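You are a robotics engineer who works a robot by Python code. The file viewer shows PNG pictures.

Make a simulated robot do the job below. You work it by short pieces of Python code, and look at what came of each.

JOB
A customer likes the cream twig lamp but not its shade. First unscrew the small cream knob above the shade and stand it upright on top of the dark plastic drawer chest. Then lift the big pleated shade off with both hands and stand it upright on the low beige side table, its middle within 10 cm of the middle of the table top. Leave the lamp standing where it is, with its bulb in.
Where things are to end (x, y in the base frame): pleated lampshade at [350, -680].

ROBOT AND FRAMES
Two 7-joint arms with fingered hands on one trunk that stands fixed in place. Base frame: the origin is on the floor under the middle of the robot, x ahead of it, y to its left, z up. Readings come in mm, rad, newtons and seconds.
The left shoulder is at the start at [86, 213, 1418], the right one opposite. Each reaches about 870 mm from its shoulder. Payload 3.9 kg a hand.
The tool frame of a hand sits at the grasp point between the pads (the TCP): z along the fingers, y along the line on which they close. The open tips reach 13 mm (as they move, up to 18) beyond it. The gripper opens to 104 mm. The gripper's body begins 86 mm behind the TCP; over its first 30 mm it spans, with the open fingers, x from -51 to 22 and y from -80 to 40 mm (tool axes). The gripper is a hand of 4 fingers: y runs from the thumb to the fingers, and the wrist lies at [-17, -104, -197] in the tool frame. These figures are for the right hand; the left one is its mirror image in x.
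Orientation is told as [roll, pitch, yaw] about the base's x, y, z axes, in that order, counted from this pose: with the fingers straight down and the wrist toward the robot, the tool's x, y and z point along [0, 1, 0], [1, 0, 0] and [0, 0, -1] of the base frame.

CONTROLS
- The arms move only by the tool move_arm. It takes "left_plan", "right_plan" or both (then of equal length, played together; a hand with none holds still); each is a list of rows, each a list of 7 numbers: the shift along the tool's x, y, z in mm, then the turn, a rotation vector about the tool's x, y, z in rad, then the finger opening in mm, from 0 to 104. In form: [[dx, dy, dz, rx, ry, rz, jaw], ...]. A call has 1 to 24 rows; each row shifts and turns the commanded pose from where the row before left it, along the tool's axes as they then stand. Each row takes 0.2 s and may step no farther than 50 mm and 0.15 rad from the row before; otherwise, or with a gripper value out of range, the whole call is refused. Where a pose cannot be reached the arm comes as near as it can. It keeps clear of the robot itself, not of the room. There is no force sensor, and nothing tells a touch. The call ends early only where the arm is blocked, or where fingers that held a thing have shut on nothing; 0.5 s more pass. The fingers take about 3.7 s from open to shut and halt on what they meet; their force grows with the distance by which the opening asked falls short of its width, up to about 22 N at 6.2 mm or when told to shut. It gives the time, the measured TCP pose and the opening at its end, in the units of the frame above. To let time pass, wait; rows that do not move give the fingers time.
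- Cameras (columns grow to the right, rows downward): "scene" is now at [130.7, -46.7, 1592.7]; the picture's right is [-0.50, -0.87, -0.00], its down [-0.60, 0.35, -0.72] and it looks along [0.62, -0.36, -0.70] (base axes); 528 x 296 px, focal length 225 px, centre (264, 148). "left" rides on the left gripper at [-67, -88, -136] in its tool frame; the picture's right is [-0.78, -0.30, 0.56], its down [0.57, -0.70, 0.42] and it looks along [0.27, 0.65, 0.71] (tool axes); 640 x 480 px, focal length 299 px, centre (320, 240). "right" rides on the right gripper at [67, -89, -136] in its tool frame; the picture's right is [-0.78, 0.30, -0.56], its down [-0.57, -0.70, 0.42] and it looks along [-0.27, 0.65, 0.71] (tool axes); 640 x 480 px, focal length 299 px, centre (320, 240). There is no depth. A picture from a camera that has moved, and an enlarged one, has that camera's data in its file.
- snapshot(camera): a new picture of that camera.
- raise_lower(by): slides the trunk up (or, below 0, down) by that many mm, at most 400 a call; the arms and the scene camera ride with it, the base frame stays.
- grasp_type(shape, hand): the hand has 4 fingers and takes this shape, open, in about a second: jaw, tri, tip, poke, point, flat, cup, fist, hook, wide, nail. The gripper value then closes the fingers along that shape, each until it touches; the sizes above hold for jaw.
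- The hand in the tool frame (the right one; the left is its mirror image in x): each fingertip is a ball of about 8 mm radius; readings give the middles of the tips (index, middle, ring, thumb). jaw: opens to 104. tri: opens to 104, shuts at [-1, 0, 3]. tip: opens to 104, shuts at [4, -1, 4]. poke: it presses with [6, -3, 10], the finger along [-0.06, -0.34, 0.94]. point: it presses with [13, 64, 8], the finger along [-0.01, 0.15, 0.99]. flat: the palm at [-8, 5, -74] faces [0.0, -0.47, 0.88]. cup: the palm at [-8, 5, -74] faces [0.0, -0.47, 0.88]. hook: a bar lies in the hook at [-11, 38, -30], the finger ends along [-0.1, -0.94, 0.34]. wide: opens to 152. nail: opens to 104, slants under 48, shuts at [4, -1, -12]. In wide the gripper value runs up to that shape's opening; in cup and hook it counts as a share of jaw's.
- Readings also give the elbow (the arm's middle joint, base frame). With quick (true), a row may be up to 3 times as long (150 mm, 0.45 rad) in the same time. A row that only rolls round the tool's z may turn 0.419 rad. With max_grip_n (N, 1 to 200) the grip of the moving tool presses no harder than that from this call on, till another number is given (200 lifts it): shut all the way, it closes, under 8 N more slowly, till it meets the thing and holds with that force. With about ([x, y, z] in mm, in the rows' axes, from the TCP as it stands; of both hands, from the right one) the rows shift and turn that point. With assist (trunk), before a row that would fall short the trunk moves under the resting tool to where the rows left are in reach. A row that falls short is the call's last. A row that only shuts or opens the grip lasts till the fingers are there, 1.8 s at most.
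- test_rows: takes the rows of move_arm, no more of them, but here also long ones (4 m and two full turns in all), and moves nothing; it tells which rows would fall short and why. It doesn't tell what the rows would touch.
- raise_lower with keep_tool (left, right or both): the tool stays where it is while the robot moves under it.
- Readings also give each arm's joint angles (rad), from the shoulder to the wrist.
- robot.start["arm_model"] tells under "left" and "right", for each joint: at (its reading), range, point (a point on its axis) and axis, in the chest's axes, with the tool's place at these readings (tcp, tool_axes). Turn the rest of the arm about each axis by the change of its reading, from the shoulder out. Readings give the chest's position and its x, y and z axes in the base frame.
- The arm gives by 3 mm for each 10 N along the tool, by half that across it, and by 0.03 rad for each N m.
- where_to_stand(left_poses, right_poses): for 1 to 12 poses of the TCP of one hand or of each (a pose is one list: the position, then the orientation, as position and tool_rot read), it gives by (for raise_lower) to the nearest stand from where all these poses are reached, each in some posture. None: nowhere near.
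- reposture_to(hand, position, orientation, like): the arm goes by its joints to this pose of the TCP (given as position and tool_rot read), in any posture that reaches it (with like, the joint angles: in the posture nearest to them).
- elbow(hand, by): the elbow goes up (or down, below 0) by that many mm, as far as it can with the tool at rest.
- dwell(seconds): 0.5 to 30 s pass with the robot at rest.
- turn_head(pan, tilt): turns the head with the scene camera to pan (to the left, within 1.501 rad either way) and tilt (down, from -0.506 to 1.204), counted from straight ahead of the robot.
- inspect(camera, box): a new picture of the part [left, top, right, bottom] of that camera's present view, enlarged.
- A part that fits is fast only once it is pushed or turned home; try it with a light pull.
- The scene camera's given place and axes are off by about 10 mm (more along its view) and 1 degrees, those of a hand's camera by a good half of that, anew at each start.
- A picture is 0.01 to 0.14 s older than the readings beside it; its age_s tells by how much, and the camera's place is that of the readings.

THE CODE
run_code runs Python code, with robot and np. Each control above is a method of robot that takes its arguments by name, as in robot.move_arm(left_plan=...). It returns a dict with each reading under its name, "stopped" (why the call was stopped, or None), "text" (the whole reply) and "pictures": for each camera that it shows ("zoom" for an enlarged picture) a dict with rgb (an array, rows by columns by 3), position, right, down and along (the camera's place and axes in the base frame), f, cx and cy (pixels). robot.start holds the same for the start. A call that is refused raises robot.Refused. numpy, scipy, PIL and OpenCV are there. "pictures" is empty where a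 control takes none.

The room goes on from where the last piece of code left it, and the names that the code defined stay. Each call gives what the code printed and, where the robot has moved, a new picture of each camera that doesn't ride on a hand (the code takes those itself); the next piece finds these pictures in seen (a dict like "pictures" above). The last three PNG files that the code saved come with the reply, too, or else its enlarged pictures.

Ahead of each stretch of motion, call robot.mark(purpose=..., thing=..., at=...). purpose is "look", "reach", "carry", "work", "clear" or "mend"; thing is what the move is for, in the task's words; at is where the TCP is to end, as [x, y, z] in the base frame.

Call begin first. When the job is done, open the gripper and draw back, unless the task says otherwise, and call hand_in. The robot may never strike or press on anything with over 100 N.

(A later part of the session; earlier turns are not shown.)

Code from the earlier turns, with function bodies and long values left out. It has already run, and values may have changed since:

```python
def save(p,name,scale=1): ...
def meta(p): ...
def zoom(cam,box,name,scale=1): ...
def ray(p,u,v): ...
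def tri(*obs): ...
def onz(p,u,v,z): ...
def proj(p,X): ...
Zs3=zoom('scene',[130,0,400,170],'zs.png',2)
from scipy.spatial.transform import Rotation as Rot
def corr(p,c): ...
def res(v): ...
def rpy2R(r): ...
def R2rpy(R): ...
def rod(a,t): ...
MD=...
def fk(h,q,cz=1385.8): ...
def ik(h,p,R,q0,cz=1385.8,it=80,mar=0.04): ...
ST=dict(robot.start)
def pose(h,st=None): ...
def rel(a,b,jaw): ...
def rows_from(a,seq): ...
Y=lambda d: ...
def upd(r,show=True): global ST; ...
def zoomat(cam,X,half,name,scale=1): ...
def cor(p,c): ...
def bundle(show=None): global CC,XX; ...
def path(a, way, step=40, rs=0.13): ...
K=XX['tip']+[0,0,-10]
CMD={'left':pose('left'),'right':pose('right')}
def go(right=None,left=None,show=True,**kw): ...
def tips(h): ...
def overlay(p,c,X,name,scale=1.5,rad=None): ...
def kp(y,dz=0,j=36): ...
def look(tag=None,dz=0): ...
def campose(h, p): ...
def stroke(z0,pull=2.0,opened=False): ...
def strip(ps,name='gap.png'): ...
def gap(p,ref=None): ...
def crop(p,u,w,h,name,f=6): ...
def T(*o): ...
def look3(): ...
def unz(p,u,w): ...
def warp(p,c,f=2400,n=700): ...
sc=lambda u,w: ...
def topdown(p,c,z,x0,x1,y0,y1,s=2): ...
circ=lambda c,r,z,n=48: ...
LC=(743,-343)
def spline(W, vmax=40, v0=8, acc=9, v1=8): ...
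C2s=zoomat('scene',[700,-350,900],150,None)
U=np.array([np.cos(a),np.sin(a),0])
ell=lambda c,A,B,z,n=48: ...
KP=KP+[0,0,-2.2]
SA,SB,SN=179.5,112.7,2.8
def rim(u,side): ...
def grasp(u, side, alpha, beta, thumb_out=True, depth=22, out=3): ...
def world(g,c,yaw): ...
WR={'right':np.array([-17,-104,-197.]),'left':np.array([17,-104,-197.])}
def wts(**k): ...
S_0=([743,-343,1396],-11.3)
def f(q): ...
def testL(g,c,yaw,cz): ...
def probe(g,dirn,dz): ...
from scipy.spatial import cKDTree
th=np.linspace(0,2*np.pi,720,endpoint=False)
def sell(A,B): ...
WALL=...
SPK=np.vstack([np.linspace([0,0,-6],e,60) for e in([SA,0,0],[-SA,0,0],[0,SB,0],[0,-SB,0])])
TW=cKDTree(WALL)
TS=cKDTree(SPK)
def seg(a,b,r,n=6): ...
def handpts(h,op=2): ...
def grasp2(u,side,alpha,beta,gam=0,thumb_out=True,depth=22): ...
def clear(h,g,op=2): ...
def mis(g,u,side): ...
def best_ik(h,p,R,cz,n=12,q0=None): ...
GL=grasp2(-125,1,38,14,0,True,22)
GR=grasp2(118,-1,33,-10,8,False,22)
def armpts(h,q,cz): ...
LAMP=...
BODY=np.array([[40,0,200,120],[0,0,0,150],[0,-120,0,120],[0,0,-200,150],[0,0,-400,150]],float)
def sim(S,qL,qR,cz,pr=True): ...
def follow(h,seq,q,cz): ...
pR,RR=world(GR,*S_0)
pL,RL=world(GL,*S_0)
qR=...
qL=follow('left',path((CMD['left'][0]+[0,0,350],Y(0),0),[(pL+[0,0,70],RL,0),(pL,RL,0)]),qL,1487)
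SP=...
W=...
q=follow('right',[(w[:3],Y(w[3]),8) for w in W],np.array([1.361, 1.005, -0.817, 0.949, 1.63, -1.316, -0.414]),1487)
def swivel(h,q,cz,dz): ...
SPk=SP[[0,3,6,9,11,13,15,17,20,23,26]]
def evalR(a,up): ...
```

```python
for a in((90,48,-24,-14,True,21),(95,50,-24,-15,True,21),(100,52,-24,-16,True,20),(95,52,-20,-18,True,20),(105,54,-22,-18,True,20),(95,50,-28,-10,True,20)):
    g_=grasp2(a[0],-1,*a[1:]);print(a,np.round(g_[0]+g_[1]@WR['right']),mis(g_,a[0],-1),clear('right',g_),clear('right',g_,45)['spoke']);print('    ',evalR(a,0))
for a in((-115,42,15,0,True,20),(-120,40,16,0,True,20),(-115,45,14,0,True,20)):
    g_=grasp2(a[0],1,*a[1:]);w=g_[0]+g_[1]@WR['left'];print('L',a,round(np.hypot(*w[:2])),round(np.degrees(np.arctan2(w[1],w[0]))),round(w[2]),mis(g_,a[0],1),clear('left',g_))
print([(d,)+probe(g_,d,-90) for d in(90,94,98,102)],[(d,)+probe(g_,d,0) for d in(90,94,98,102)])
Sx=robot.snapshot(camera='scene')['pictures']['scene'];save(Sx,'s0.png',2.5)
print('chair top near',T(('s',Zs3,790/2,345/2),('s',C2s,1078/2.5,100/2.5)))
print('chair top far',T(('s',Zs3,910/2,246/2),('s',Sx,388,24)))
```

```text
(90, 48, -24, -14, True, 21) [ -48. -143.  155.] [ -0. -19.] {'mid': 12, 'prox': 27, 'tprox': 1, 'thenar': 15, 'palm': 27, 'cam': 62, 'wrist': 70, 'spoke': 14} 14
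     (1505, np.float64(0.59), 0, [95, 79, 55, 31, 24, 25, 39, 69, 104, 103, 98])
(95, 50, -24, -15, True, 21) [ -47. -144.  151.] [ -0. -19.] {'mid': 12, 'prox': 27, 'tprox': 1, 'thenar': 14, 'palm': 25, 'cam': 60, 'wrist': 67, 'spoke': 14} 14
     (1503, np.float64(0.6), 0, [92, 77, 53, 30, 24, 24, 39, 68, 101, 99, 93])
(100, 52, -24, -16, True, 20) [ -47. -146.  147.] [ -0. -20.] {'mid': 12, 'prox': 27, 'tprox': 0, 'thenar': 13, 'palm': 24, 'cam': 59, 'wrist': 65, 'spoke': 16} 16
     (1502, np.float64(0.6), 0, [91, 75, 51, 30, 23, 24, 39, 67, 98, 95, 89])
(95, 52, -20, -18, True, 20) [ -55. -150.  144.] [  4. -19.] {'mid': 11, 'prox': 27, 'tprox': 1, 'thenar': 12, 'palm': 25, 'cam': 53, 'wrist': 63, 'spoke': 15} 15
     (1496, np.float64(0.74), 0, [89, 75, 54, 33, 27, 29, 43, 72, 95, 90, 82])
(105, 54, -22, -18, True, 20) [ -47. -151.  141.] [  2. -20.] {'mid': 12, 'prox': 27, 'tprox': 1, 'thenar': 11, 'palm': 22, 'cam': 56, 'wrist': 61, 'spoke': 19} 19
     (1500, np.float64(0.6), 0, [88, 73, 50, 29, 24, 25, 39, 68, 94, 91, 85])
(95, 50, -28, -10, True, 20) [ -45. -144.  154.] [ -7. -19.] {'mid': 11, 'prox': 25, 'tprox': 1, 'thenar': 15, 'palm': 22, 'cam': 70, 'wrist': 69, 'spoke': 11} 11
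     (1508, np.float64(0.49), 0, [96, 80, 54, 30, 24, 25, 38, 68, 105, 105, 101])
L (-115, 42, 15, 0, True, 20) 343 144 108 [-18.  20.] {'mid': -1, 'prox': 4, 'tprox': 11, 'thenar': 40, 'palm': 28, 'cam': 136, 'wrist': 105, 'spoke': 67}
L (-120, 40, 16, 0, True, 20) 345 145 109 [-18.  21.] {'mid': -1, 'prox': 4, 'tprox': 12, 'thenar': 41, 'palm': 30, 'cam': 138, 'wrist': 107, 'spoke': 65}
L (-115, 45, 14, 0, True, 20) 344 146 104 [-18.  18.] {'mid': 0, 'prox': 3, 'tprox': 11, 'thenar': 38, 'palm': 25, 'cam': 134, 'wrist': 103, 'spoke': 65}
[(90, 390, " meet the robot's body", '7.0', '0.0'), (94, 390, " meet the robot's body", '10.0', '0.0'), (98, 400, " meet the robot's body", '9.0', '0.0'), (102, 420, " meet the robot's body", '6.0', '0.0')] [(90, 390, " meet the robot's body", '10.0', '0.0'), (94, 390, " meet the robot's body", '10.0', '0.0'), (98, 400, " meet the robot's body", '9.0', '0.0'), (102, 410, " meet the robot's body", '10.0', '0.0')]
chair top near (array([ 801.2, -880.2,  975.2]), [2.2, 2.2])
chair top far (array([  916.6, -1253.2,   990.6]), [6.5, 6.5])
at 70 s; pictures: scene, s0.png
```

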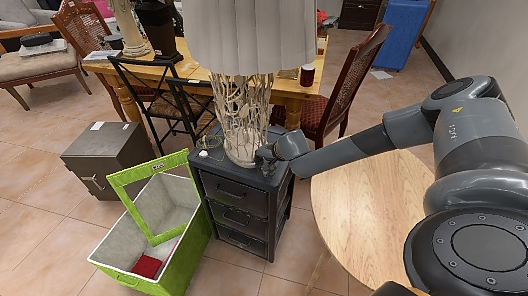

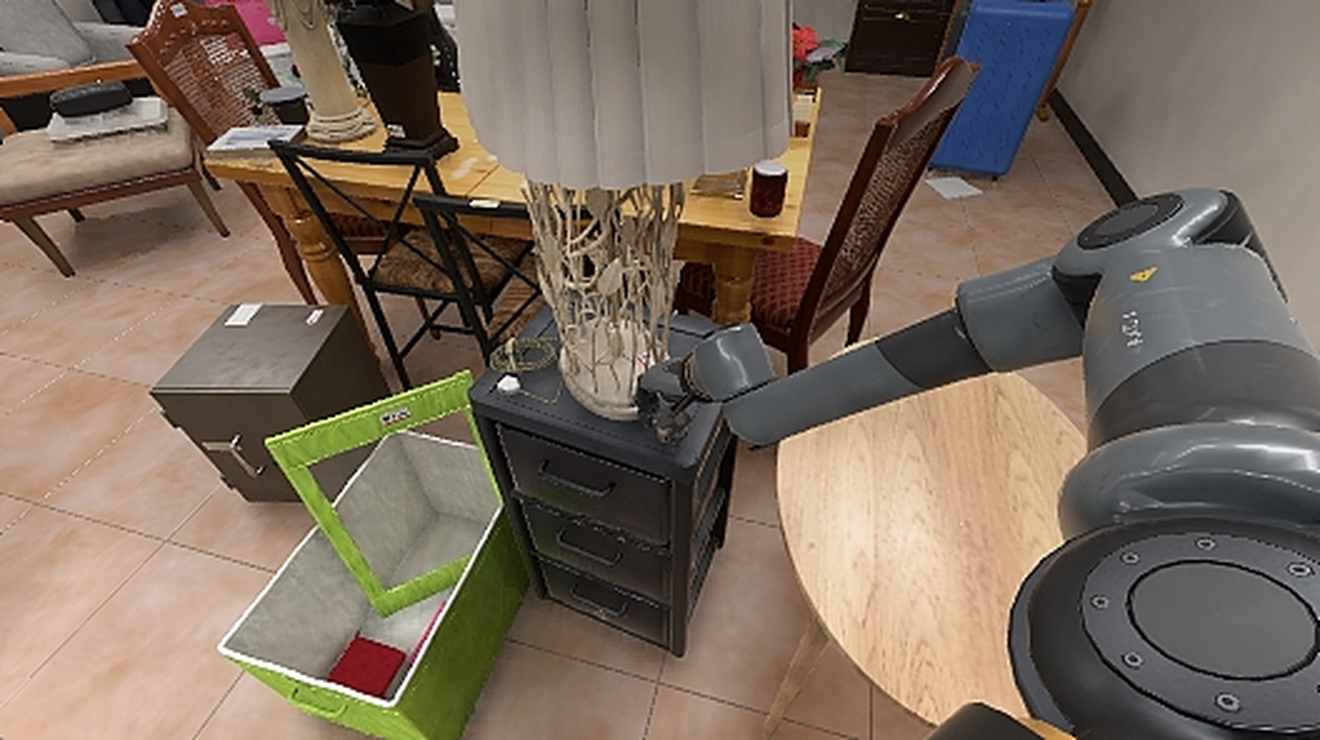

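```python
GL=grasp2(-115,1,44,14,0,True,21);GR=grasp2(95,-1,52,-19,-16,True,21)
for h,g_ in(('left',GL),('right',GR)):
    w=g_[0]+g_[1]@WR[h];print(h,np.round(g_[0]),np.round(w),round(np.hypot(*w[:2])),round(np.degrees(np.arctan2(w[1],w[0]))),clear(h,g_),clear(h,g_,50))
pR,RR=world(GR,*S_0);pL,RL=world(GL,*S_0)
def slerp(A,B,s): return A@Rot.from_rotvec(Rot.from_matrix(A.T@B).as_rotvec()*s).as_matrix()
W=spline([[*KP,5],[583,-321,750,5],[565,-325,772,5],[480,-385,830,7],[420,-450,950,10],[420,-480,1130,12]],vmax=42,v0=6,acc=8)
seqA=[(w[:3],Y(w[3]),32 if w[0]>540 else 50) for w in W]
def trace(h,seq,q,cz,c=S_0[0],yaw=S_0[1],pr=True):
    Q=rod(np.array([0,0,1.]),np.radians(yaw));m=[]
    for p,R,j in seq:
        q,e=ik(h,p,R,q,cz);P=armpts(h,q,cz);H=handpts(h,j)[0];H[:,:3]=p+H[:,:3]@R.T
        m.append((round((TW.query((P[:,:3]-c)@Q)[0]-P[:,3]).min()),round((TW.query((H[:,:3]-c)@Q)[0]-H[:,3]).min()),round(e)))
    if pr:print(h,m,np.round(q,2))
    return q
qR=trace('right',seqA,np.array(ST['right_joint angles']),1138)
print(robot.test_rows(right_plan=rows_from(CMD['right'],seqA))['text'])
for dz in(100,200,300): trace('right',[(seqA[-1][0]+[0,0,dz],seqA[-1][1],50)],qR,1138+dz)
def approach(a,b,n,mid,j):
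    out=[]
    for i in range(1,n+1):
        t=i/n;s=0.45*t+0.55*t*t*(3-2*t)
        out.append(((1-s)**2*a[0]+2*s*(1-s)*np.array(mid)+s*s*b[0],slerp(a[1],b[1],s),j))
    return out
aR=(seqA[-1][0]+[0,0,350],seqA[-1][1]);aL=(CMD['left'][0]+[0,0,350],CMD['left'][1])
preR=(pR+[0,0,60],RR);preL=(pL+[0,0,60],RL)
sR=approach(aR,preR,16,[630,-500,1490],50);sL=approach(aL,preL,16,[600,-180,1560],50)
qR=trace('right',sR+[(pR+[0,0,30],RR,50),(pR,RR,50)],qR,1487);qL=trace('left',sL+[(pL+[0,0,30],RL,50),(pL,RL,50)],np.array(ST['left_joint angles']),1487)
SP=spline([[743,-343,1396,-11.3],[743,-343,1420,-11.3],[700,-340,1560,-15],[640,-368,1672,-22],[585,-435,1692,-29],[505,-505,1655,-38],[430,-560,1520,-47],[352,-612,1315,-55]],vmax=35)
qL2,qR2=sim(SP,qL,qR,1487)
```

```text
left [-119.  106.  -19.] [-283.  195.  105.] 343 145 {'mid': 0, 'prox': 3, 'tprox': 11, 'thenar': 38, 'palm': 25, 'cam': 135, 'wrist': 103, 'spoke': 66} {'mid': 18, 'prox': 12, 'tprox': 28, 'thenar': 44, 'palm': 25, 'cam': 135, 'wrist': 103, 'spoke': 53}
right [  94. -112.  -19.] [ -54. -158.  142.] 167 -109 {'mid': 11, 'prox': 26, 'tprox': 2, 'thenar': 12, 'palm': 22, 'cam': 58, 'wrist': 63, 'spoke': 14} {'mid': 30, 'prox': 35, 'tprox': 20, 'thenar': 16, 'palm': 22, 'cam': 58, 'wrist': 63, 'spoke': 14}
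right [(159, 164, 0), (151, 150, 0), (133, 132, 0), (120, 119, 0), (116, 115, 0), (121, 121, 0), (128, 127, 0), (138, 132, 0), (151, 134, 0), (162, 123, 0), (164, 99, 0), (171, 83, 0), (180, 75, 0), (188, 69, 0), (194, 70, 0), (198, 73, 0), (200, 75, 0)] [ 1.52  2.36 -1.25  2.09  2.1  -1.12 -0.1 ]
every row is in reach
right fingertips at the last pose, as now bent (base frame): [[442.0, -466.0, 1125.0], [446.0, -486.0, 1125.0], [420.0, -511.0, 1184.0], [396.0, -485.0, 1126.0]]
right [(222, 96, 0)] [ 1.52  2.36 -1.25  2.09  2.1  -1.12 -0.1 ]
right [(253, 117, 0)] [ 1.52  2.36 -1.25  2.09  2.1  -1.12 -0.1 ]
right [(310, 139, 0)] [ 1.52  2.36 -1.25  2.09  2.1  -1.12 -0.1 ]
right [(336, 148, 0), (325, 136, 0), (312, 122, 0), (298, 108, 0), (282, 95, 0), (267, 83, 0), (251, 73, 0), (236, 65, 0), (223, 57, 0), (212, 50, 0), (202, 43, 0), (193, 37, 0), (180, 33, 0), (168, 29, 0), (158, 26, 0), (152, 24, 0), (129, 18, 0), (105, 16, 0)] [ 1.39  1.05 -1.18  0.75  1.91 -0.87 -1.89]
left [(543, 364, 0), (520, 343, 0), (492, 317, 0), (462, 289, 0), (429, 260, 0), (396, 231, 0), (362, 202, 0), (330, 174, 0), (299, 148, 0), (271, 124, 0), (246, 103, 0), (225, 85, 0), (208, 69, 0), (195, 57, 0), (185, 46, 0), (178, 38, 0), (167, 23, 0), (155, 12, 0)] [ 1.6   0.46 -1.51  1.54  0.5  -0.59  0.52]
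[ 743. -343. 1404.  -11.] e 0 0 arm [155, 105] lamp 68 body 428 [ 1.6  0.5 -1.5  1.5  0.5 -0.6  0.5] [ 1.4  1.1 -1.2  0.7  1.9 -0.9 -1.9] [ 320. -396. 1530.]
[ 743. -343. 1421.  -11.] e 0 0 arm [155, 102] lamp 79 body 430 [ 1.7  0.5 -1.5  1.6  0.6 -0.6  0.5] [ 1.4  1.  -1.2  0.7  1.9 -0.9 -1.9] [ 321. -393. 1537.]
[ 741. -343. 1446.  -11.] e 0 0 arm [155, 96] lamp 99 body 431 [ 1.7  0.5 -1.5  1.6  0.7 -0.6  0.5] [ 1.5  1.1 -1.2  0.7  1.9 -0.9 -1.9] [ 320. -392. 1548.]
[ 732. -342. 1480.  -12.] e 0 0 arm [155, 90] lamp 115 body 420 [ 1.8  0.5 -1.5  1.6  0.8 -0.6  0.4] [ 1.5  1.1 -1.2  0.8  1.9 -1.  -1.8] [ 309. -401. 1562.]
[ 720. -341. 1512.  -13.] e 0 0 arm [155, 85] lamp 118 body 405 [ 1.8  0.6 -1.5  1.6  0.9 -0.6  0.4] [ 1.6  1.2 -1.2  0.9  1.9 -1.  -1.7] [ 295. -413. 1576.]
[ 706. -340. 1544.  -14.] e 0 0 arm [155, 79] lamp 121 body 392 [ 1.9  0.6 -1.5  1.7  1.  -0.6  0.3] [ 1.6  1.3 -1.2  1.   1.8 -1.  -1.6] [ 282. -421. 1588.]
[ 693. -341. 1577.  -16.] e 0 0 arm [154, 74] lamp 121 body 381 [ 2.   0.7 -1.4  1.7  1.1 -0.6  0.2] [ 1.7  1.3 -1.2  1.   1.8 -1.1 -1.6] [ 271. -426. 1600.]
[ 680. -345. 1608.  -17.] e 0 0 arm [154, 67] lamp 117 body 374 [ 2.   0.7 -1.4  1.6  1.2 -0.6  0.1] [ 1.7  1.3 -1.2  1.   1.8 -1.1 -1.6] [ 263. -428. 1611.]
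[ 666. -352. 1639.  -19.] e 0 0 arm [153, 61] lamp 109 body 358 [ 2.1  0.7 -1.4  1.6  1.4 -0.7  0. ] [ 1.8  1.3 -1.2  1.   1.8 -1.2 -1.5] [ 254. -429. 1621.]
[ 647. -363. 1666.  -21.] e 0 0 arm [153, 55] lamp 93 body 339 [ 2.1  0.6 -1.3  1.6  1.5 -0.7 -0.1] [ 1.8  1.4 -1.2  1.1  1.8 -1.3 -1.5] [ 241. -435. 1629.]
[ 624. -384. 1681.  -24.] e 0 0 arm [153, 52] lamp 67 body 323 [ 2.1  0.6 -1.3  1.5  1.6 -0.7 -0.1] [ 1.8  1.5 -1.2  1.1  1.7 -1.3 -1.4] [ 221. -446. 1632.]
[ 604. -411. 1689.  -27.] e 0 0 arm [153, 49] lamp 47 body 315 [ 2.2  0.5 -1.3  1.5  1.6 -0.7 -0.2] [ 1.8  1.5 -1.2  1.1  1.7 -1.3 -1.4] [ 204. -455. 1631.]
[ 582. -438. 1692.  -29.] e 0 0 arm [153, 47] lamp 38 body 307 [ 2.2  0.5 -1.2  1.4  1.6 -0.7 -0.2] [ 1.8  1.6 -1.2  1.2  1.7 -1.4 -1.4] [ 184. -465. 1629.]
[ 558. -461. 1686.  -32.] e 0 0 arm [153, 48] lamp 46 body 298 [ 2.2  0.4 -1.2  1.4  1.6 -0.7 -0.3] [ 1.8  1.7 -1.2  1.3  1.7 -1.3 -1.4] [ 156. -476. 1622.]
[ 533. -482. 1674.  -35.] e 0 0 arm [153, 51] lamp 66 body 291 [ 2.2  0.4 -1.2  1.4  1.6 -0.7 -0.3] [ 1.8  1.8 -1.2  1.4  1.7 -1.3 -1.4] [ 126. -485. 1614.]
[ 509. -502. 1658.  -38.] e 0 0 arm [153, 55] lamp 95 body 286 [ 2.2  0.4 -1.2  1.4  1.6 -0.6 -0.2] [ 1.8  1.9 -1.2  1.4  1.8 -1.3 -1.4] [  94. -490. 1607.]
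[ 488. -518. 1637.  -40.] e 0 0 arm [153, 61] lamp 120 body 285 [ 2.1  0.4 -1.3  1.4  1.6 -0.6 -0.2] [ 1.7  2.1 -1.3  1.5  1.8 -1.2 -1.4] [  63. -491. 1599.]
[ 471. -531. 1609.  -42.] e 0 0 arm [153, 69] lamp 137 body 286 [ 2.1  0.3 -1.3  1.5  1.5 -0.5 -0.2] [ 1.7  2.2 -1.3  1.6  1.8 -1.2 -1.3] [  35. -489. 1593.]
[ 456. -541. 1580.  -44.] e 0 0 arm [153, 78] lamp 151 body 289 [ 2.1  0.3 -1.3  1.5  1.5 -0.5 -0.1] [ 1.7  2.3 -1.4  1.7  1.8 -1.1 -1.3] [  10. -484. 1588.]
[ 443. -551. 1549.  -46.] e 0 0 arm [153, 84] lamp 166 body 292 [ 2.1  0.3 -1.4  1.5  1.4 -0.4 -0.1] [ 1.7  2.3 -1.4  1.8  1.8 -1.  -1.3] [ -11. -478. 1584.]
[ 429. -560. 1518.  -47.] e 0 0 arm [153, 88] lamp 184 body 296 [ 2.   0.2 -1.4  1.5  1.2 -0.4  0. ] [ 1.6  2.4 -1.5  1.8  1.8 -0.9 -1.3] [ -28. -472. 1580.]
[ 416. -570. 1488.  -49.] e 0 0 arm [154, 91] lamp 176 body 300 [ 2.   0.2 -1.4  1.5  1.1 -0.3  0.1] [ 1.6  2.5 -1.6  1.9  1.8 -0.8 -1.3] [ -43. -465. 1578.]
[ 403. -579. 1457.  -50.] e 0 0 arm [154, 92] lamp 168 body 304 [ 1.9  0.1 -1.4  1.5  1.  -0.3  0.1] [ 1.6  2.5 -1.7  1.9  1.7 -0.8 -1.3] [ -55. -459. 1575.]
[ 390. -587. 1426.  -51.] e 0 0 arm [154, 93] lamp 167 body 309 [ 1.8  0.1 -1.5  1.5  0.9 -0.3  0.1] [ 1.5  2.5 -1.7  1.9  1.8 -0.6 -1.4] [ -61. -451. 1586.]
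[ 378. -595. 1394.  -53.] e 0 0 arm [154, 95] lamp 172 body 315 [ 1.8  0.  -1.5  1.5  0.8 -0.3  0.1] [ 1.3  2.5 -1.7  2.   1.9 -0.5 -1.4] [ -57. -444. 1611.]
[ 367. -603. 1362.  -54.] e 0 0 arm [154, 96] lamp 182 body 314 [ 1.7 -0.  -1.5  1.4  0.7 -0.3  0.1] [ 1.3  2.5 -1.8  2.   1.8 -0.4 -1.4] [ -56. -445. 1611.]
[ 359. -608. 1338.  -54.] e 0 0 arm [154, 96] lamp 193 body 315 [ 1.6 -0.1 -1.5  1.4  0.7 -0.3  0.1] [ 1.3  2.5 -1.8  2.   1.8 -0.3 -1.4] [ -53. -447. 1610.]
[ 354. -611. 1322.  -55.] e 0 0 arm [154, 96] lamp 201 body 315 [ 1.6 -0.1 -1.5  1.3  0.7 -0.3  0.1] [ 1.3  2.5 -1.9  1.9  1.8 -0.2 -1.4] [ -50. -449. 1610.]
[ 352. -612. 1315.  -55.] e 0 0 arm [154, 96] lamp 204 body 316 [ 1.6 -0.1 -1.5  1.3  0.6 -0.3  0.1] [ 1.3  2.5 -1.9  1.9  1.8 -0.2 -1.4] [ -48. -450. 1610.]
at 70 s; pictures: scene
```

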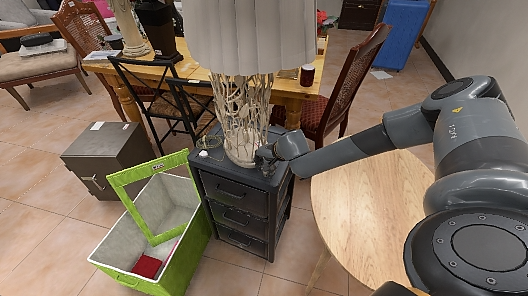

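```python
robot.mark(purpose='clear',thing='small cream knob',at=seqA[-1][0].tolist())
r=go(right=seqA,max_grip_n=200)
F1s=zoomat('scene',KP,44,'zs.png',2)
if not r['stopped']:
    robot.mark(purpose='reach',thing='big pleated shade',at=pR.tolist())
    r=upd(robot.raise_lower(by=350));print(r['text'])
    for h in CMD:CMD[h]=(CMD[h][0]+[0,0,350],CMD[h][1]);print(h,pose(h)[0]-CMD[h][0])
    F2s=zoomat('scene',[743,-343,1300],140,None);F2l=zoomat('left',[743,-343,1330],200,None)
    Q=rod(np.array([0,0,1.]),np.radians(-11.3))
    RIMS=np.vstack([np.c_[sell(SA,SB)[::12],np.zeros(60)],np.c_[sell(241,163)[::12],np.full(60,-266)],[[0,0,-6]]])
    overlay(F2s,'s',S_0[0]+RIMS@Q.T,'zs2.png',2.5);overlay(F2l,'l',S_0[0]+RIMS@Q.T,'zl.png',2)
```

```text
{'stopped': None, 't': 74.1, 'left_position': [435.9, -41.8, 1364.0], 'left_tool_rot': [0.0, -0.001, 0.0], 'left_grip_width': 103.7, 'right_position': [421.9, -480.8, 1129.6], 'right_tool_rot': [0.004, -0.003, 0.214], 'right_grip_width': 47.9, 'chest position': [-1.0, -0.9, 1136.5]}
right err [ 1.9 -0.8 -0.4] [ 0.005 -0.002  0.005]
{'stopped': None, 't': 78.8, 'left_position': [435.8, -42.1, 1713.9], 'left_tool_rot': [0.0, 0.001, 0.0], 'left_grip_width': 103.7, 'right_position': [419.8, -481.0, 1477.8], 'right_tool_rot': [0.002, -0.004, 0.215], 'right_grip_width': 47.9, 'chest position': [0.1, -0.2, 1485.5]}
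t: 78.8
left_position: [435.8, -42.1, 1713.9]
left_tool_rot: [0.0, 0.001, 0.0]
left_grip_width: 103.7
left_shape: jaw
left_fingertips: [[-12.2, 58.9, 3.1], [12.1, 60.6, 4.1], [34.8, 60.0, -0.1], [0.2, -59.5, 1.3]]
left_joint angles: [2.22, 0.78, -0.967, 1.627, 1.693, -1.946, 1.381]
left_elbow: [290.0, 268.7, 1719.3]
right_position: [419.8, -481.0, 1477.8]
right_tool_rot: [0.002, -0.004, 0.215]
right_grip_width: 47.9
right_shape: tri
right_fingertips: [[10.2, 32.2, 4.1], [-11.0, 32.9, 4.0], [-29.3, -6.8, -54.8], [0.2, -34.1, 3.3]]
right_joint angles: [1.574, 2.351, -1.293, 2.086, 2.082, -1.143, -0.098]
right_elbow: [-15.6, -471.5, 1593.5]
trunk travel left (down, up): [-940.0, 0.0]
chest position: [0.1, -0.2, 1485.5]
chest axes: [[1.0, 0.0, -0.0003], [0.0, 1.0, 0.0003], [0.0003, -0.0003, 1.0]]
head pan, tilt: [-0.524, 0.768]
left [-0.2 -0.6 -0.4]
right [-0.2 -1.  -2.2]
at 79 s; pictures: scene, zs.png, zs2.png, zl.png
```

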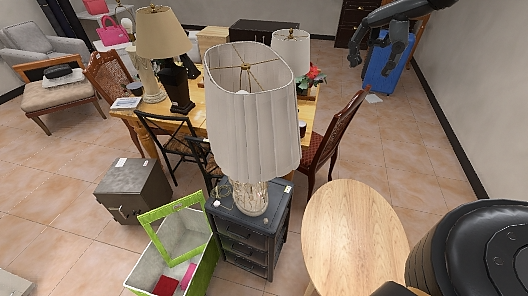

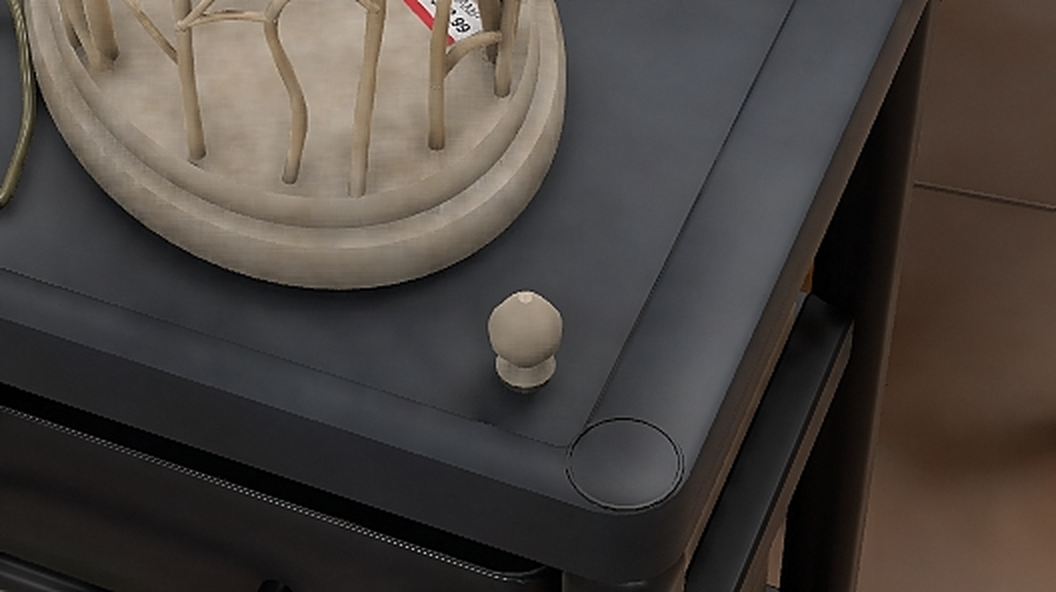

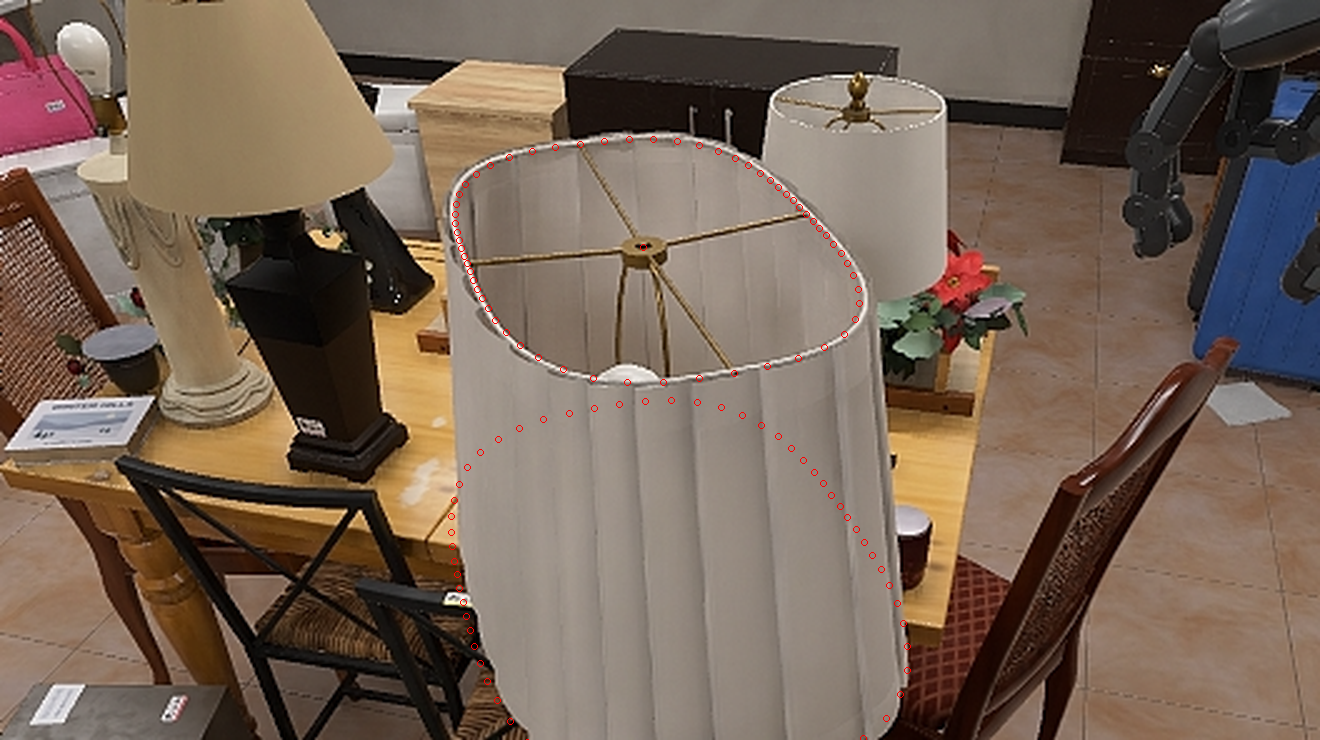

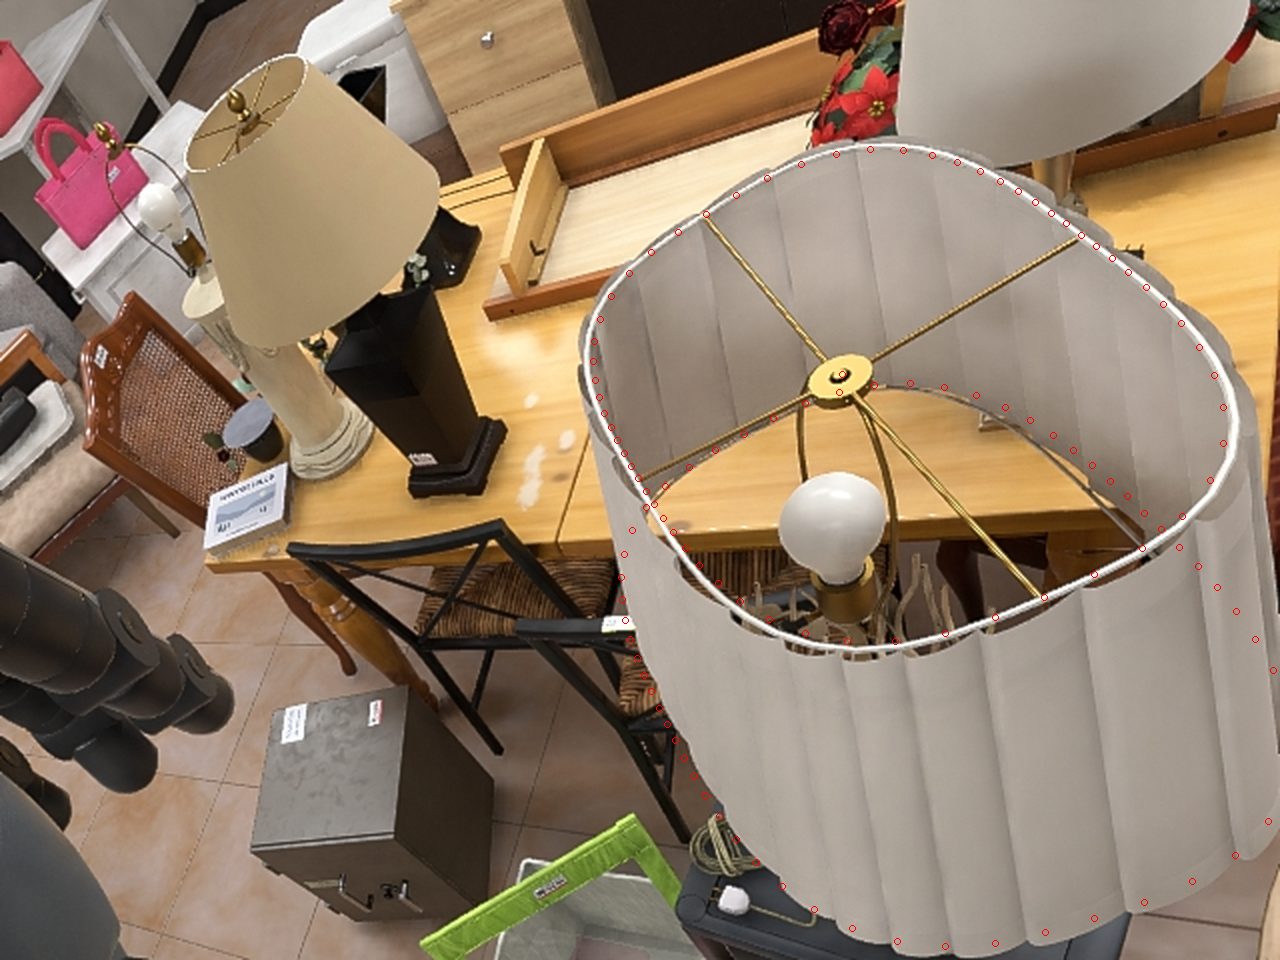

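```python
SN=3.0
WALL=np.vstack([np.c_[sell(SA+3+(243-SA-3)*d/266,SB+3+(156-SB-3)*d/266),np.full(720,-d)] for d in np.r_[np.arange(-2,60,2),np.arange(60,267,6)]]);TW=cKDTree(WALL)
def grasp2(u,side,alpha,beta,gam=0,thumb_out=True,depth=22):
    p,R=grasp(u,side,alpha,beta,thumb_out,depth,1.5);return p,rod(np.array([0,0,1.]),np.radians(gam))@R
GL=grasp2(-116,1,44,14,0,True,22);GR=grasp2(95,-1,52,-19,-15,True,22)
for h,g_ in(('left',GL),('right',GR)):
    w=g_[0]+g_[1]@WR[h];print(h,np.round(g_[0]),np.round(w),round(np.hypot(*w[:2])),round(np.degrees(np.arctan2(w[1],w[0]))),clear(h,g_))
pR,RR=world(GR,*S_0);pL,RL=world(GL,*S_0)
CMD['right']=(CMD['right'][0]+[0.3,-0.6,-1],Rot.from_rotvec([0.003,0,0.005]).as_matrix()@CMD['right'][1])
CMD['left']=(np.array([436.2,-41.5,1713.9]),Y(0))
preR=(pR+[0,0,55],RR);preL=(pL+[0,0,55],RL)
sR=approach(CMD['right'],preR,16,[630,-500,1490],50);sL=approach(CMD['left'],preL,16,[600,-180,1560],50)
t=robot.test_rows(right_plan=rows_from(CMD['right'],sR+[(pR,RR,50)]),left_plan=rows_from(CMD['left'],sL+[(pL,RL,50)]));print(t['text'])
KEY=[[743,-343,1420,-11.3],[722,-341,1505,-13],[700,-340,1560,-15],[675,-347,1620,-18],[640,-368,1672,-22],[585,-435,1692,-29],[545,-470,1680,-34],[505,-505,1655,-38],[463,-536,1595,-43],[430,-560,1520,-47],[390,-587,1426,-51],[352,-615,1315,-55],[352,-615,1286,-55]]
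a=sR[1::2]+[(pR,RR,50)]+[(*world(GR,k[:3],k[3]),0) for k in KEY];b=sL[1::2]+[(pL,RL,50)]+[(*world(GL,k[:3],k[3]),0) for k in KEY]
t2=robot.test_rows(right_plan=rows_from(CMD['right'],a),left_plan=rows_from(CMD['left'],b));print(t2['text'])
if t['text'].startswith('every') and t2['text'].startswith('every'):
    robot.mark(purpose='reach',thing='big pleated shade',at=pR.tolist())
    r=go(right=sR,left=sL);print(r['text'])
    G1s=zoomat('scene',[743,-343,1400],100,None);G1l=robot.snapshot(camera='left')['pictures']['left'];G1r=robot.snapshot(camera='right')['pictures']['right']
    RIMS=np.c_[sell(SA,SB)[::12],np.zeros(60)]
    for p,c_ in((G1s,'s'),(G1l,'l'),(G1r,'r')):overlay(p,c_,[x for x in S_0[0]+RIMS@Q.T if (x-p['position'])@p['along']>30],'z%s.png'%c_,2 if c_=='s' else 1.5)
```

```text
left [-120.  107.  -20.] [-281.  200.  104.] 345 145 {'mid': 1, 'prox': 4, 'tprox': 10, 'thenar': 37, 'palm': 24, 'cam': 134, 'wrist': 102, 'spoke': 67}
right [  94. -112.  -20.] [ -55. -156.  141.] 166 -109 {'mid': 12, 'prox': 27, 'tprox': 1, 'thenar': 11, 'palm': 22, 'cam': 55, 'wrist': 62, 'spoke': 13}
every row is in reach
left fingertips at the last pose, as now bent (base frame): [[647.0, -275.0, 1380.0], [663.0, -271.0, 1395.0], [677.0, -264.0, 1414.0], [640.0, -157.0, 1361.0]]
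right fingertips at the last pose, as now bent (base frame): [[816.0, -446.0, 1355.0], [831.0, -443.0, 1371.0], [792.0, -455.0, 1432.0], [806.0, -505.0, 1385.0]]
every row is in reach
left fingertips at the last pose, as now bent (base frame): [[329.0, -500.0, 1270.0], [344.0, -508.0, 1285.0], [359.0, -513.0, 1304.0], [406.0, -410.0, 1251.0]]
right fingertips at the last pose, as now bent (base frame): [[334.0, -739.0, 1246.0], [346.0, -747.0, 1261.0], [310.0, -729.0, 1322.0], [285.0, -774.0, 1276.0]]
{'stopped': None, 't': 83.2, 'left_position': [645.2, -215.6, 1431.7], 'left_tool_rot': [0.768, -0.242, -1.457], 'left_grip_width': 49.9, 'right_position': [814.0, -471.8, 1430.2], 'right_tool_rot': [-0.905, 0.333, 1.298], 'right_grip_width': 47.9, 'chest position': [0.1, 0.6, 1487.3]}
left err [-1.2 -0.5  0.6] [ 0.002  0.    -0.002]
right err [ 1.2 -0.6 -0.5] [-0.001  0.003 -0.008]
t: 83.2
left_position: [645.2, -215.6, 1431.7]
left_tool_rot: [0.768, -0.242, -1.457]
left_grip_width: 49.9
left_shape: jaw
left_fingertips: [[-9.8, 32.8, 4.1], [11.0, 33.2, 4.4], [31.9, 32.8, 0.1], [0.1, -33.2, 2.7]]
left_joint angles: [1.761, 0.522, -1.555, 1.56, 0.695, -0.545, 0.475]
left_elbow: [372.9, 233.5, 1574.6]
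right_position: [814.0, -471.8, 1430.2]
right_tool_rot: [-0.905, 0.333, 1.298]
right_grip_width: 47.9
right_shape: tri
right_fingertips: [[10.2, 32.2, 4.1], [-11.0, 32.9, 4.0], [-29.3, -6.8, -54.8], [0.2, -34.1, 3.3]]
right_joint angles: [1.494, 1.031, -1.187, 0.677, 1.888, -0.956, -1.864]
right_elbow: [321.3, -384.4, 1548.3]
left joints allow a turn about the tool's z of: [0.175, -2.094]
right joints allow a turn about the tool's z of: [0.698, 0.0]
trunk travel left (down, up): [-940.0, 0.0]
chest position: [0.1, 0.6, 1487.3]
chest axes: [[1.0, 0.0, -0.0003], [0.0, 1.0, 0.0001], [0.0003, -0.0001, 1.0]]
head pan, tilt: [-0.524, 0.768]
at 83 s; pictures: scene, zs.png, zl.png, zr.png
```

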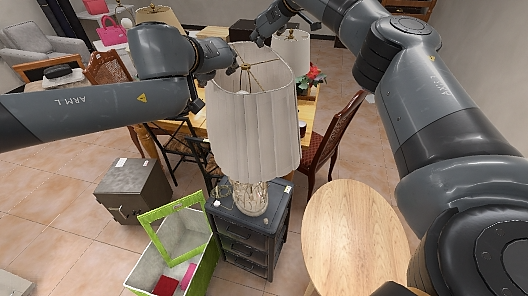

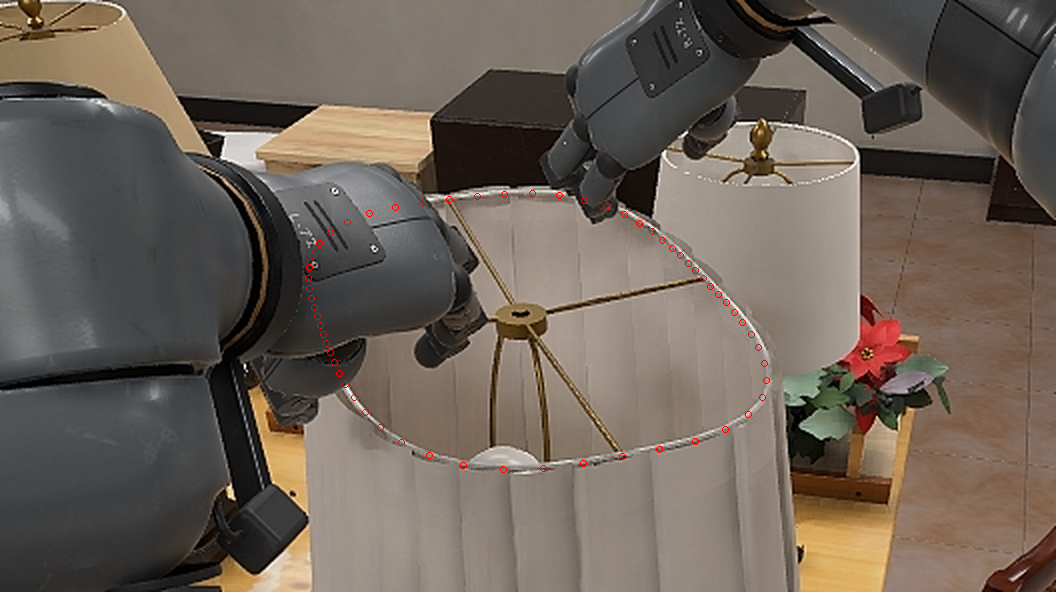

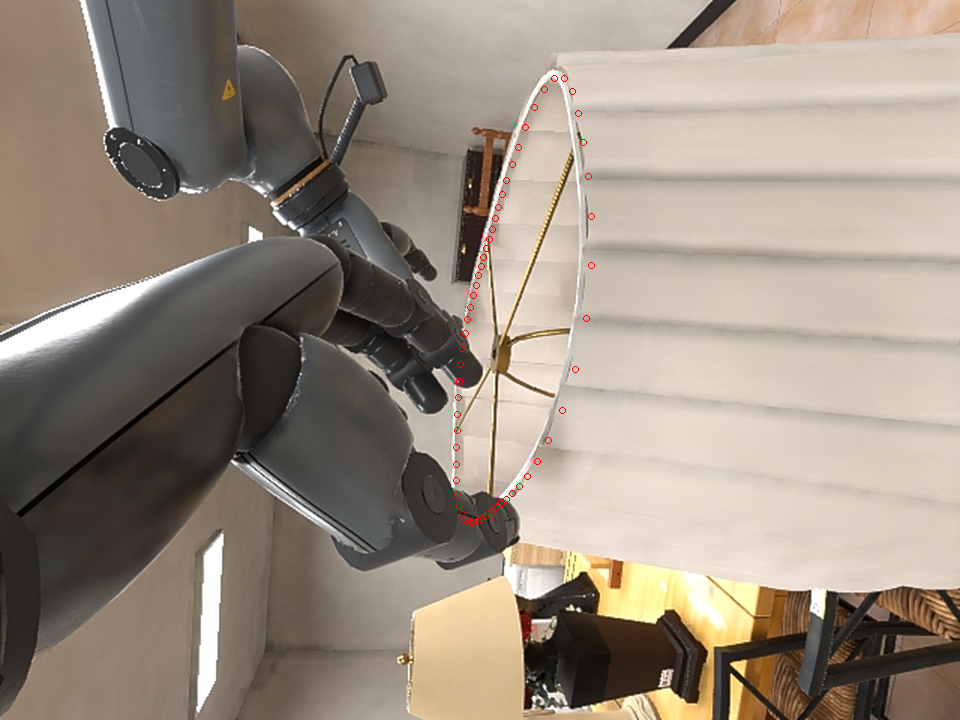

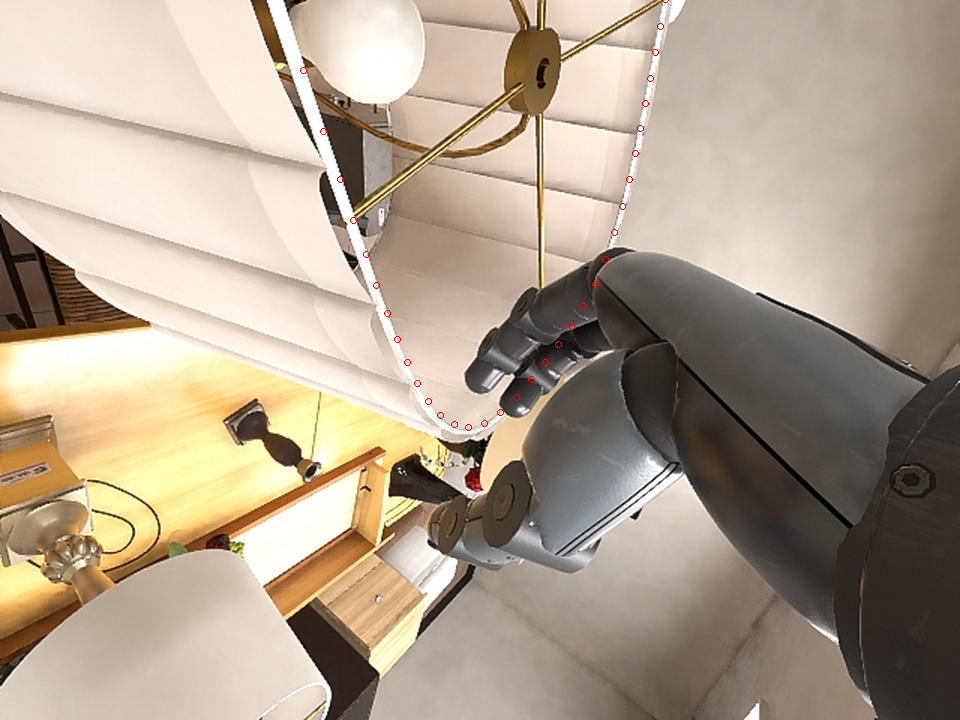

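```python
dzs=[47,34,20,9,2,0]
r=go(right=[(pR+[0,0,d],RR,28) for d in dzs],left=[(pL+[0,0,d],RL,28) for d in dzs]);print(r['left_fingertips'],r['right_fingertips'],r['left_joint angles'],r['right_joint angles'])
def both(hs=100,c=None):
    s=zoomat('scene',c if c is not None else [743,-343,1400],hs,'zs.png',2);l=zoomat('left',pose('left')[0],150,'zl.png',1.5);q=zoomat('right',pose('right')[0],150,'zr.png',1.5);return s,l,q
G2=both()
```

```text
{'stopped': None, 't': 85.5, 'left_position': [647.8, -215.8, 1375.6], 'left_tool_rot': [0.768, -0.242, -1.457], 'left_grip_width': 28.5, 'right_position': [813.0, -471.0, 1375.8], 'right_tool_rot': [-0.906, 0.332, 1.299], 'right_grip_width': 26.9, 'chest position': [-0.0, 0.4, 1487.8]}
left err [ 1.4 -0.7 -0.5] [ 0.002  0.    -0.002]
right err [0.2 0.2 0.1] [ 0.     0.002 -0.007]
[[-9.1, 22.4, 4.6], [11.1, 22.4, 3.6], [30.3, 21.7, -0.3], [0.2, -23.4, 2.5]] [[8.7, 20.1, 3.6], [-11.0, 21.6, 3.5], [-29.3, -6.8, -54.8], [0.3, -23.1, 2.9]] [1.621, 0.476, -1.548, 1.534, 0.513, -0.545, 0.529] [1.403, 1.059, -1.225, 0.766, 1.927, -0.843, -1.861]
at 85 s; pictures: scene, zs.png, zl.png, zr.png
```

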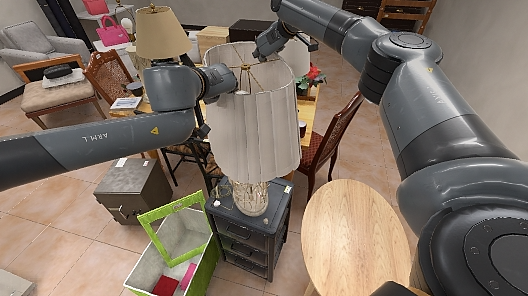

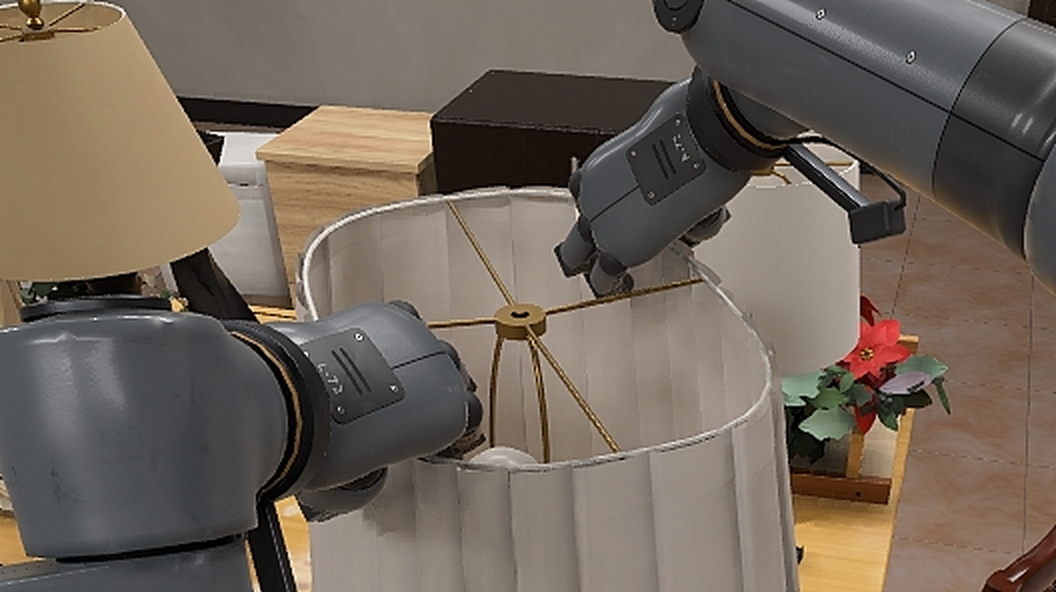

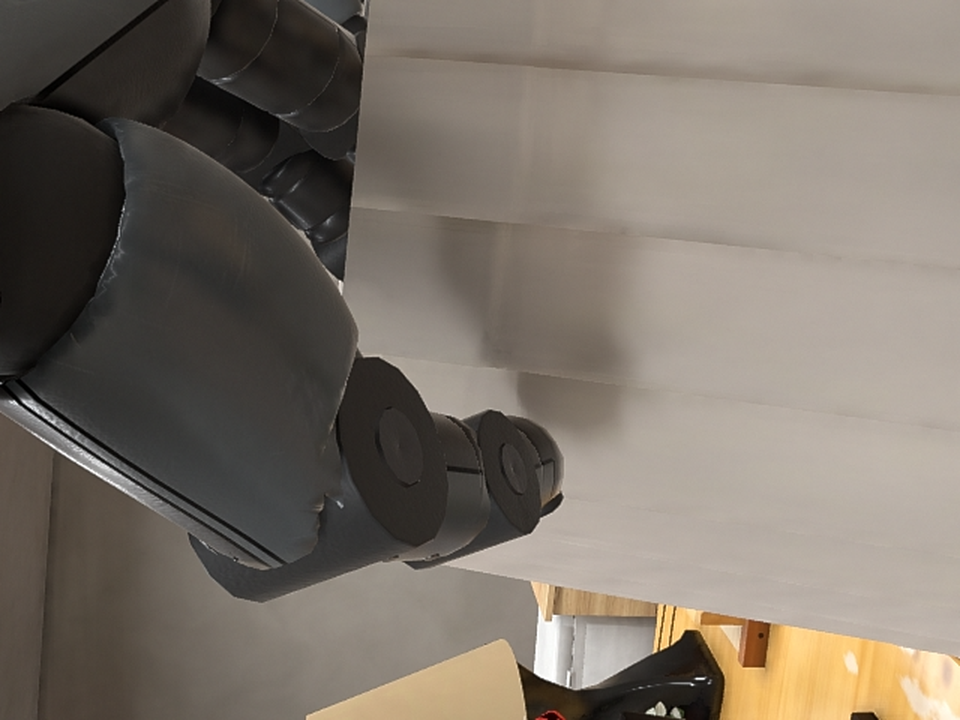

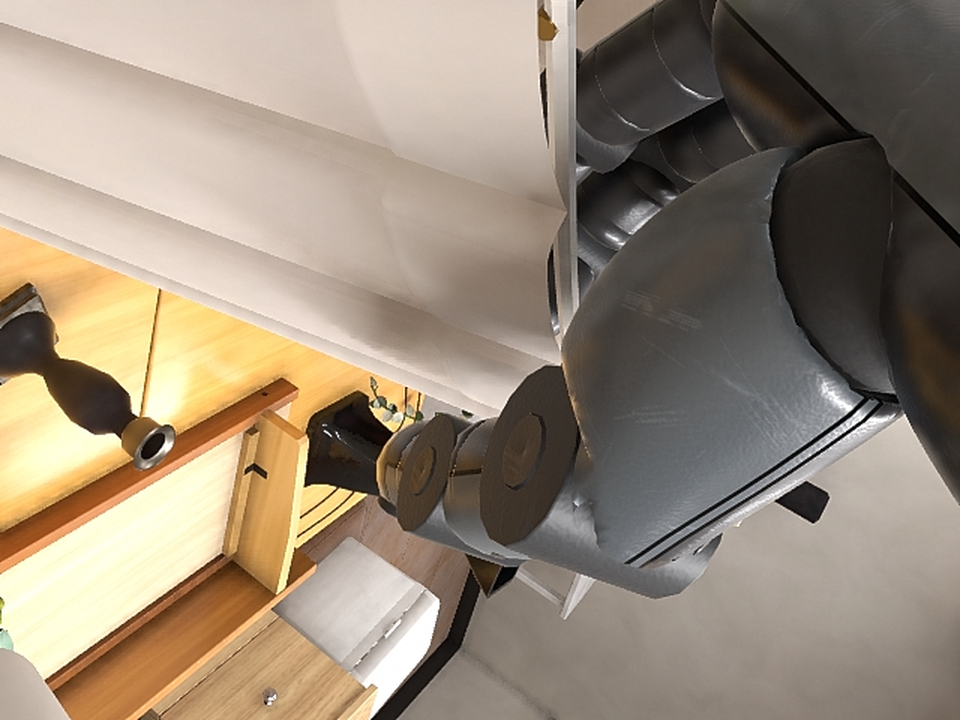

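```python
r=go(right=[(pR,RR,0)],left=[(pL,RL,0)],max_grip_n=200);print(r['left_fingertips'],r['right_fingertips'])
G3=both()
```

```text
{'stopped': None, 't': 88.2, 'left_position': [647.3, -215.3, 1375.7], 'left_tool_rot': [0.766, -0.235, -1.457], 'left_grip_width': 0.9, 'right_position': [811.8, -471.8, 1375.9], 'right_tool_rot': [-0.902, 0.328, 1.306], 'right_grip_width': 0.0, 'chest position': [1.3, -1.3, 1487.0]}
left err [ 0.9 -0.2 -0.4] [ 0.009  0.003 -0.002]
right err [-1.  -0.6  0.2] [ 0.005  0.004 -0.001]
[[-6.6, 4.3, 1.8], [11.0, 7.1, 4.2], [31.0, 15.6, -0.2], [1.1, -10.2, 2.4]] [[6.8, 6.6, 4.0], [-11.0, 6.5, 3.1], [-30.0, -5.1, -64.0], [-0.6, -8.3, 3.5]]
at 88 s; pictures: scene, zs.png, zl.png, zr.png
```

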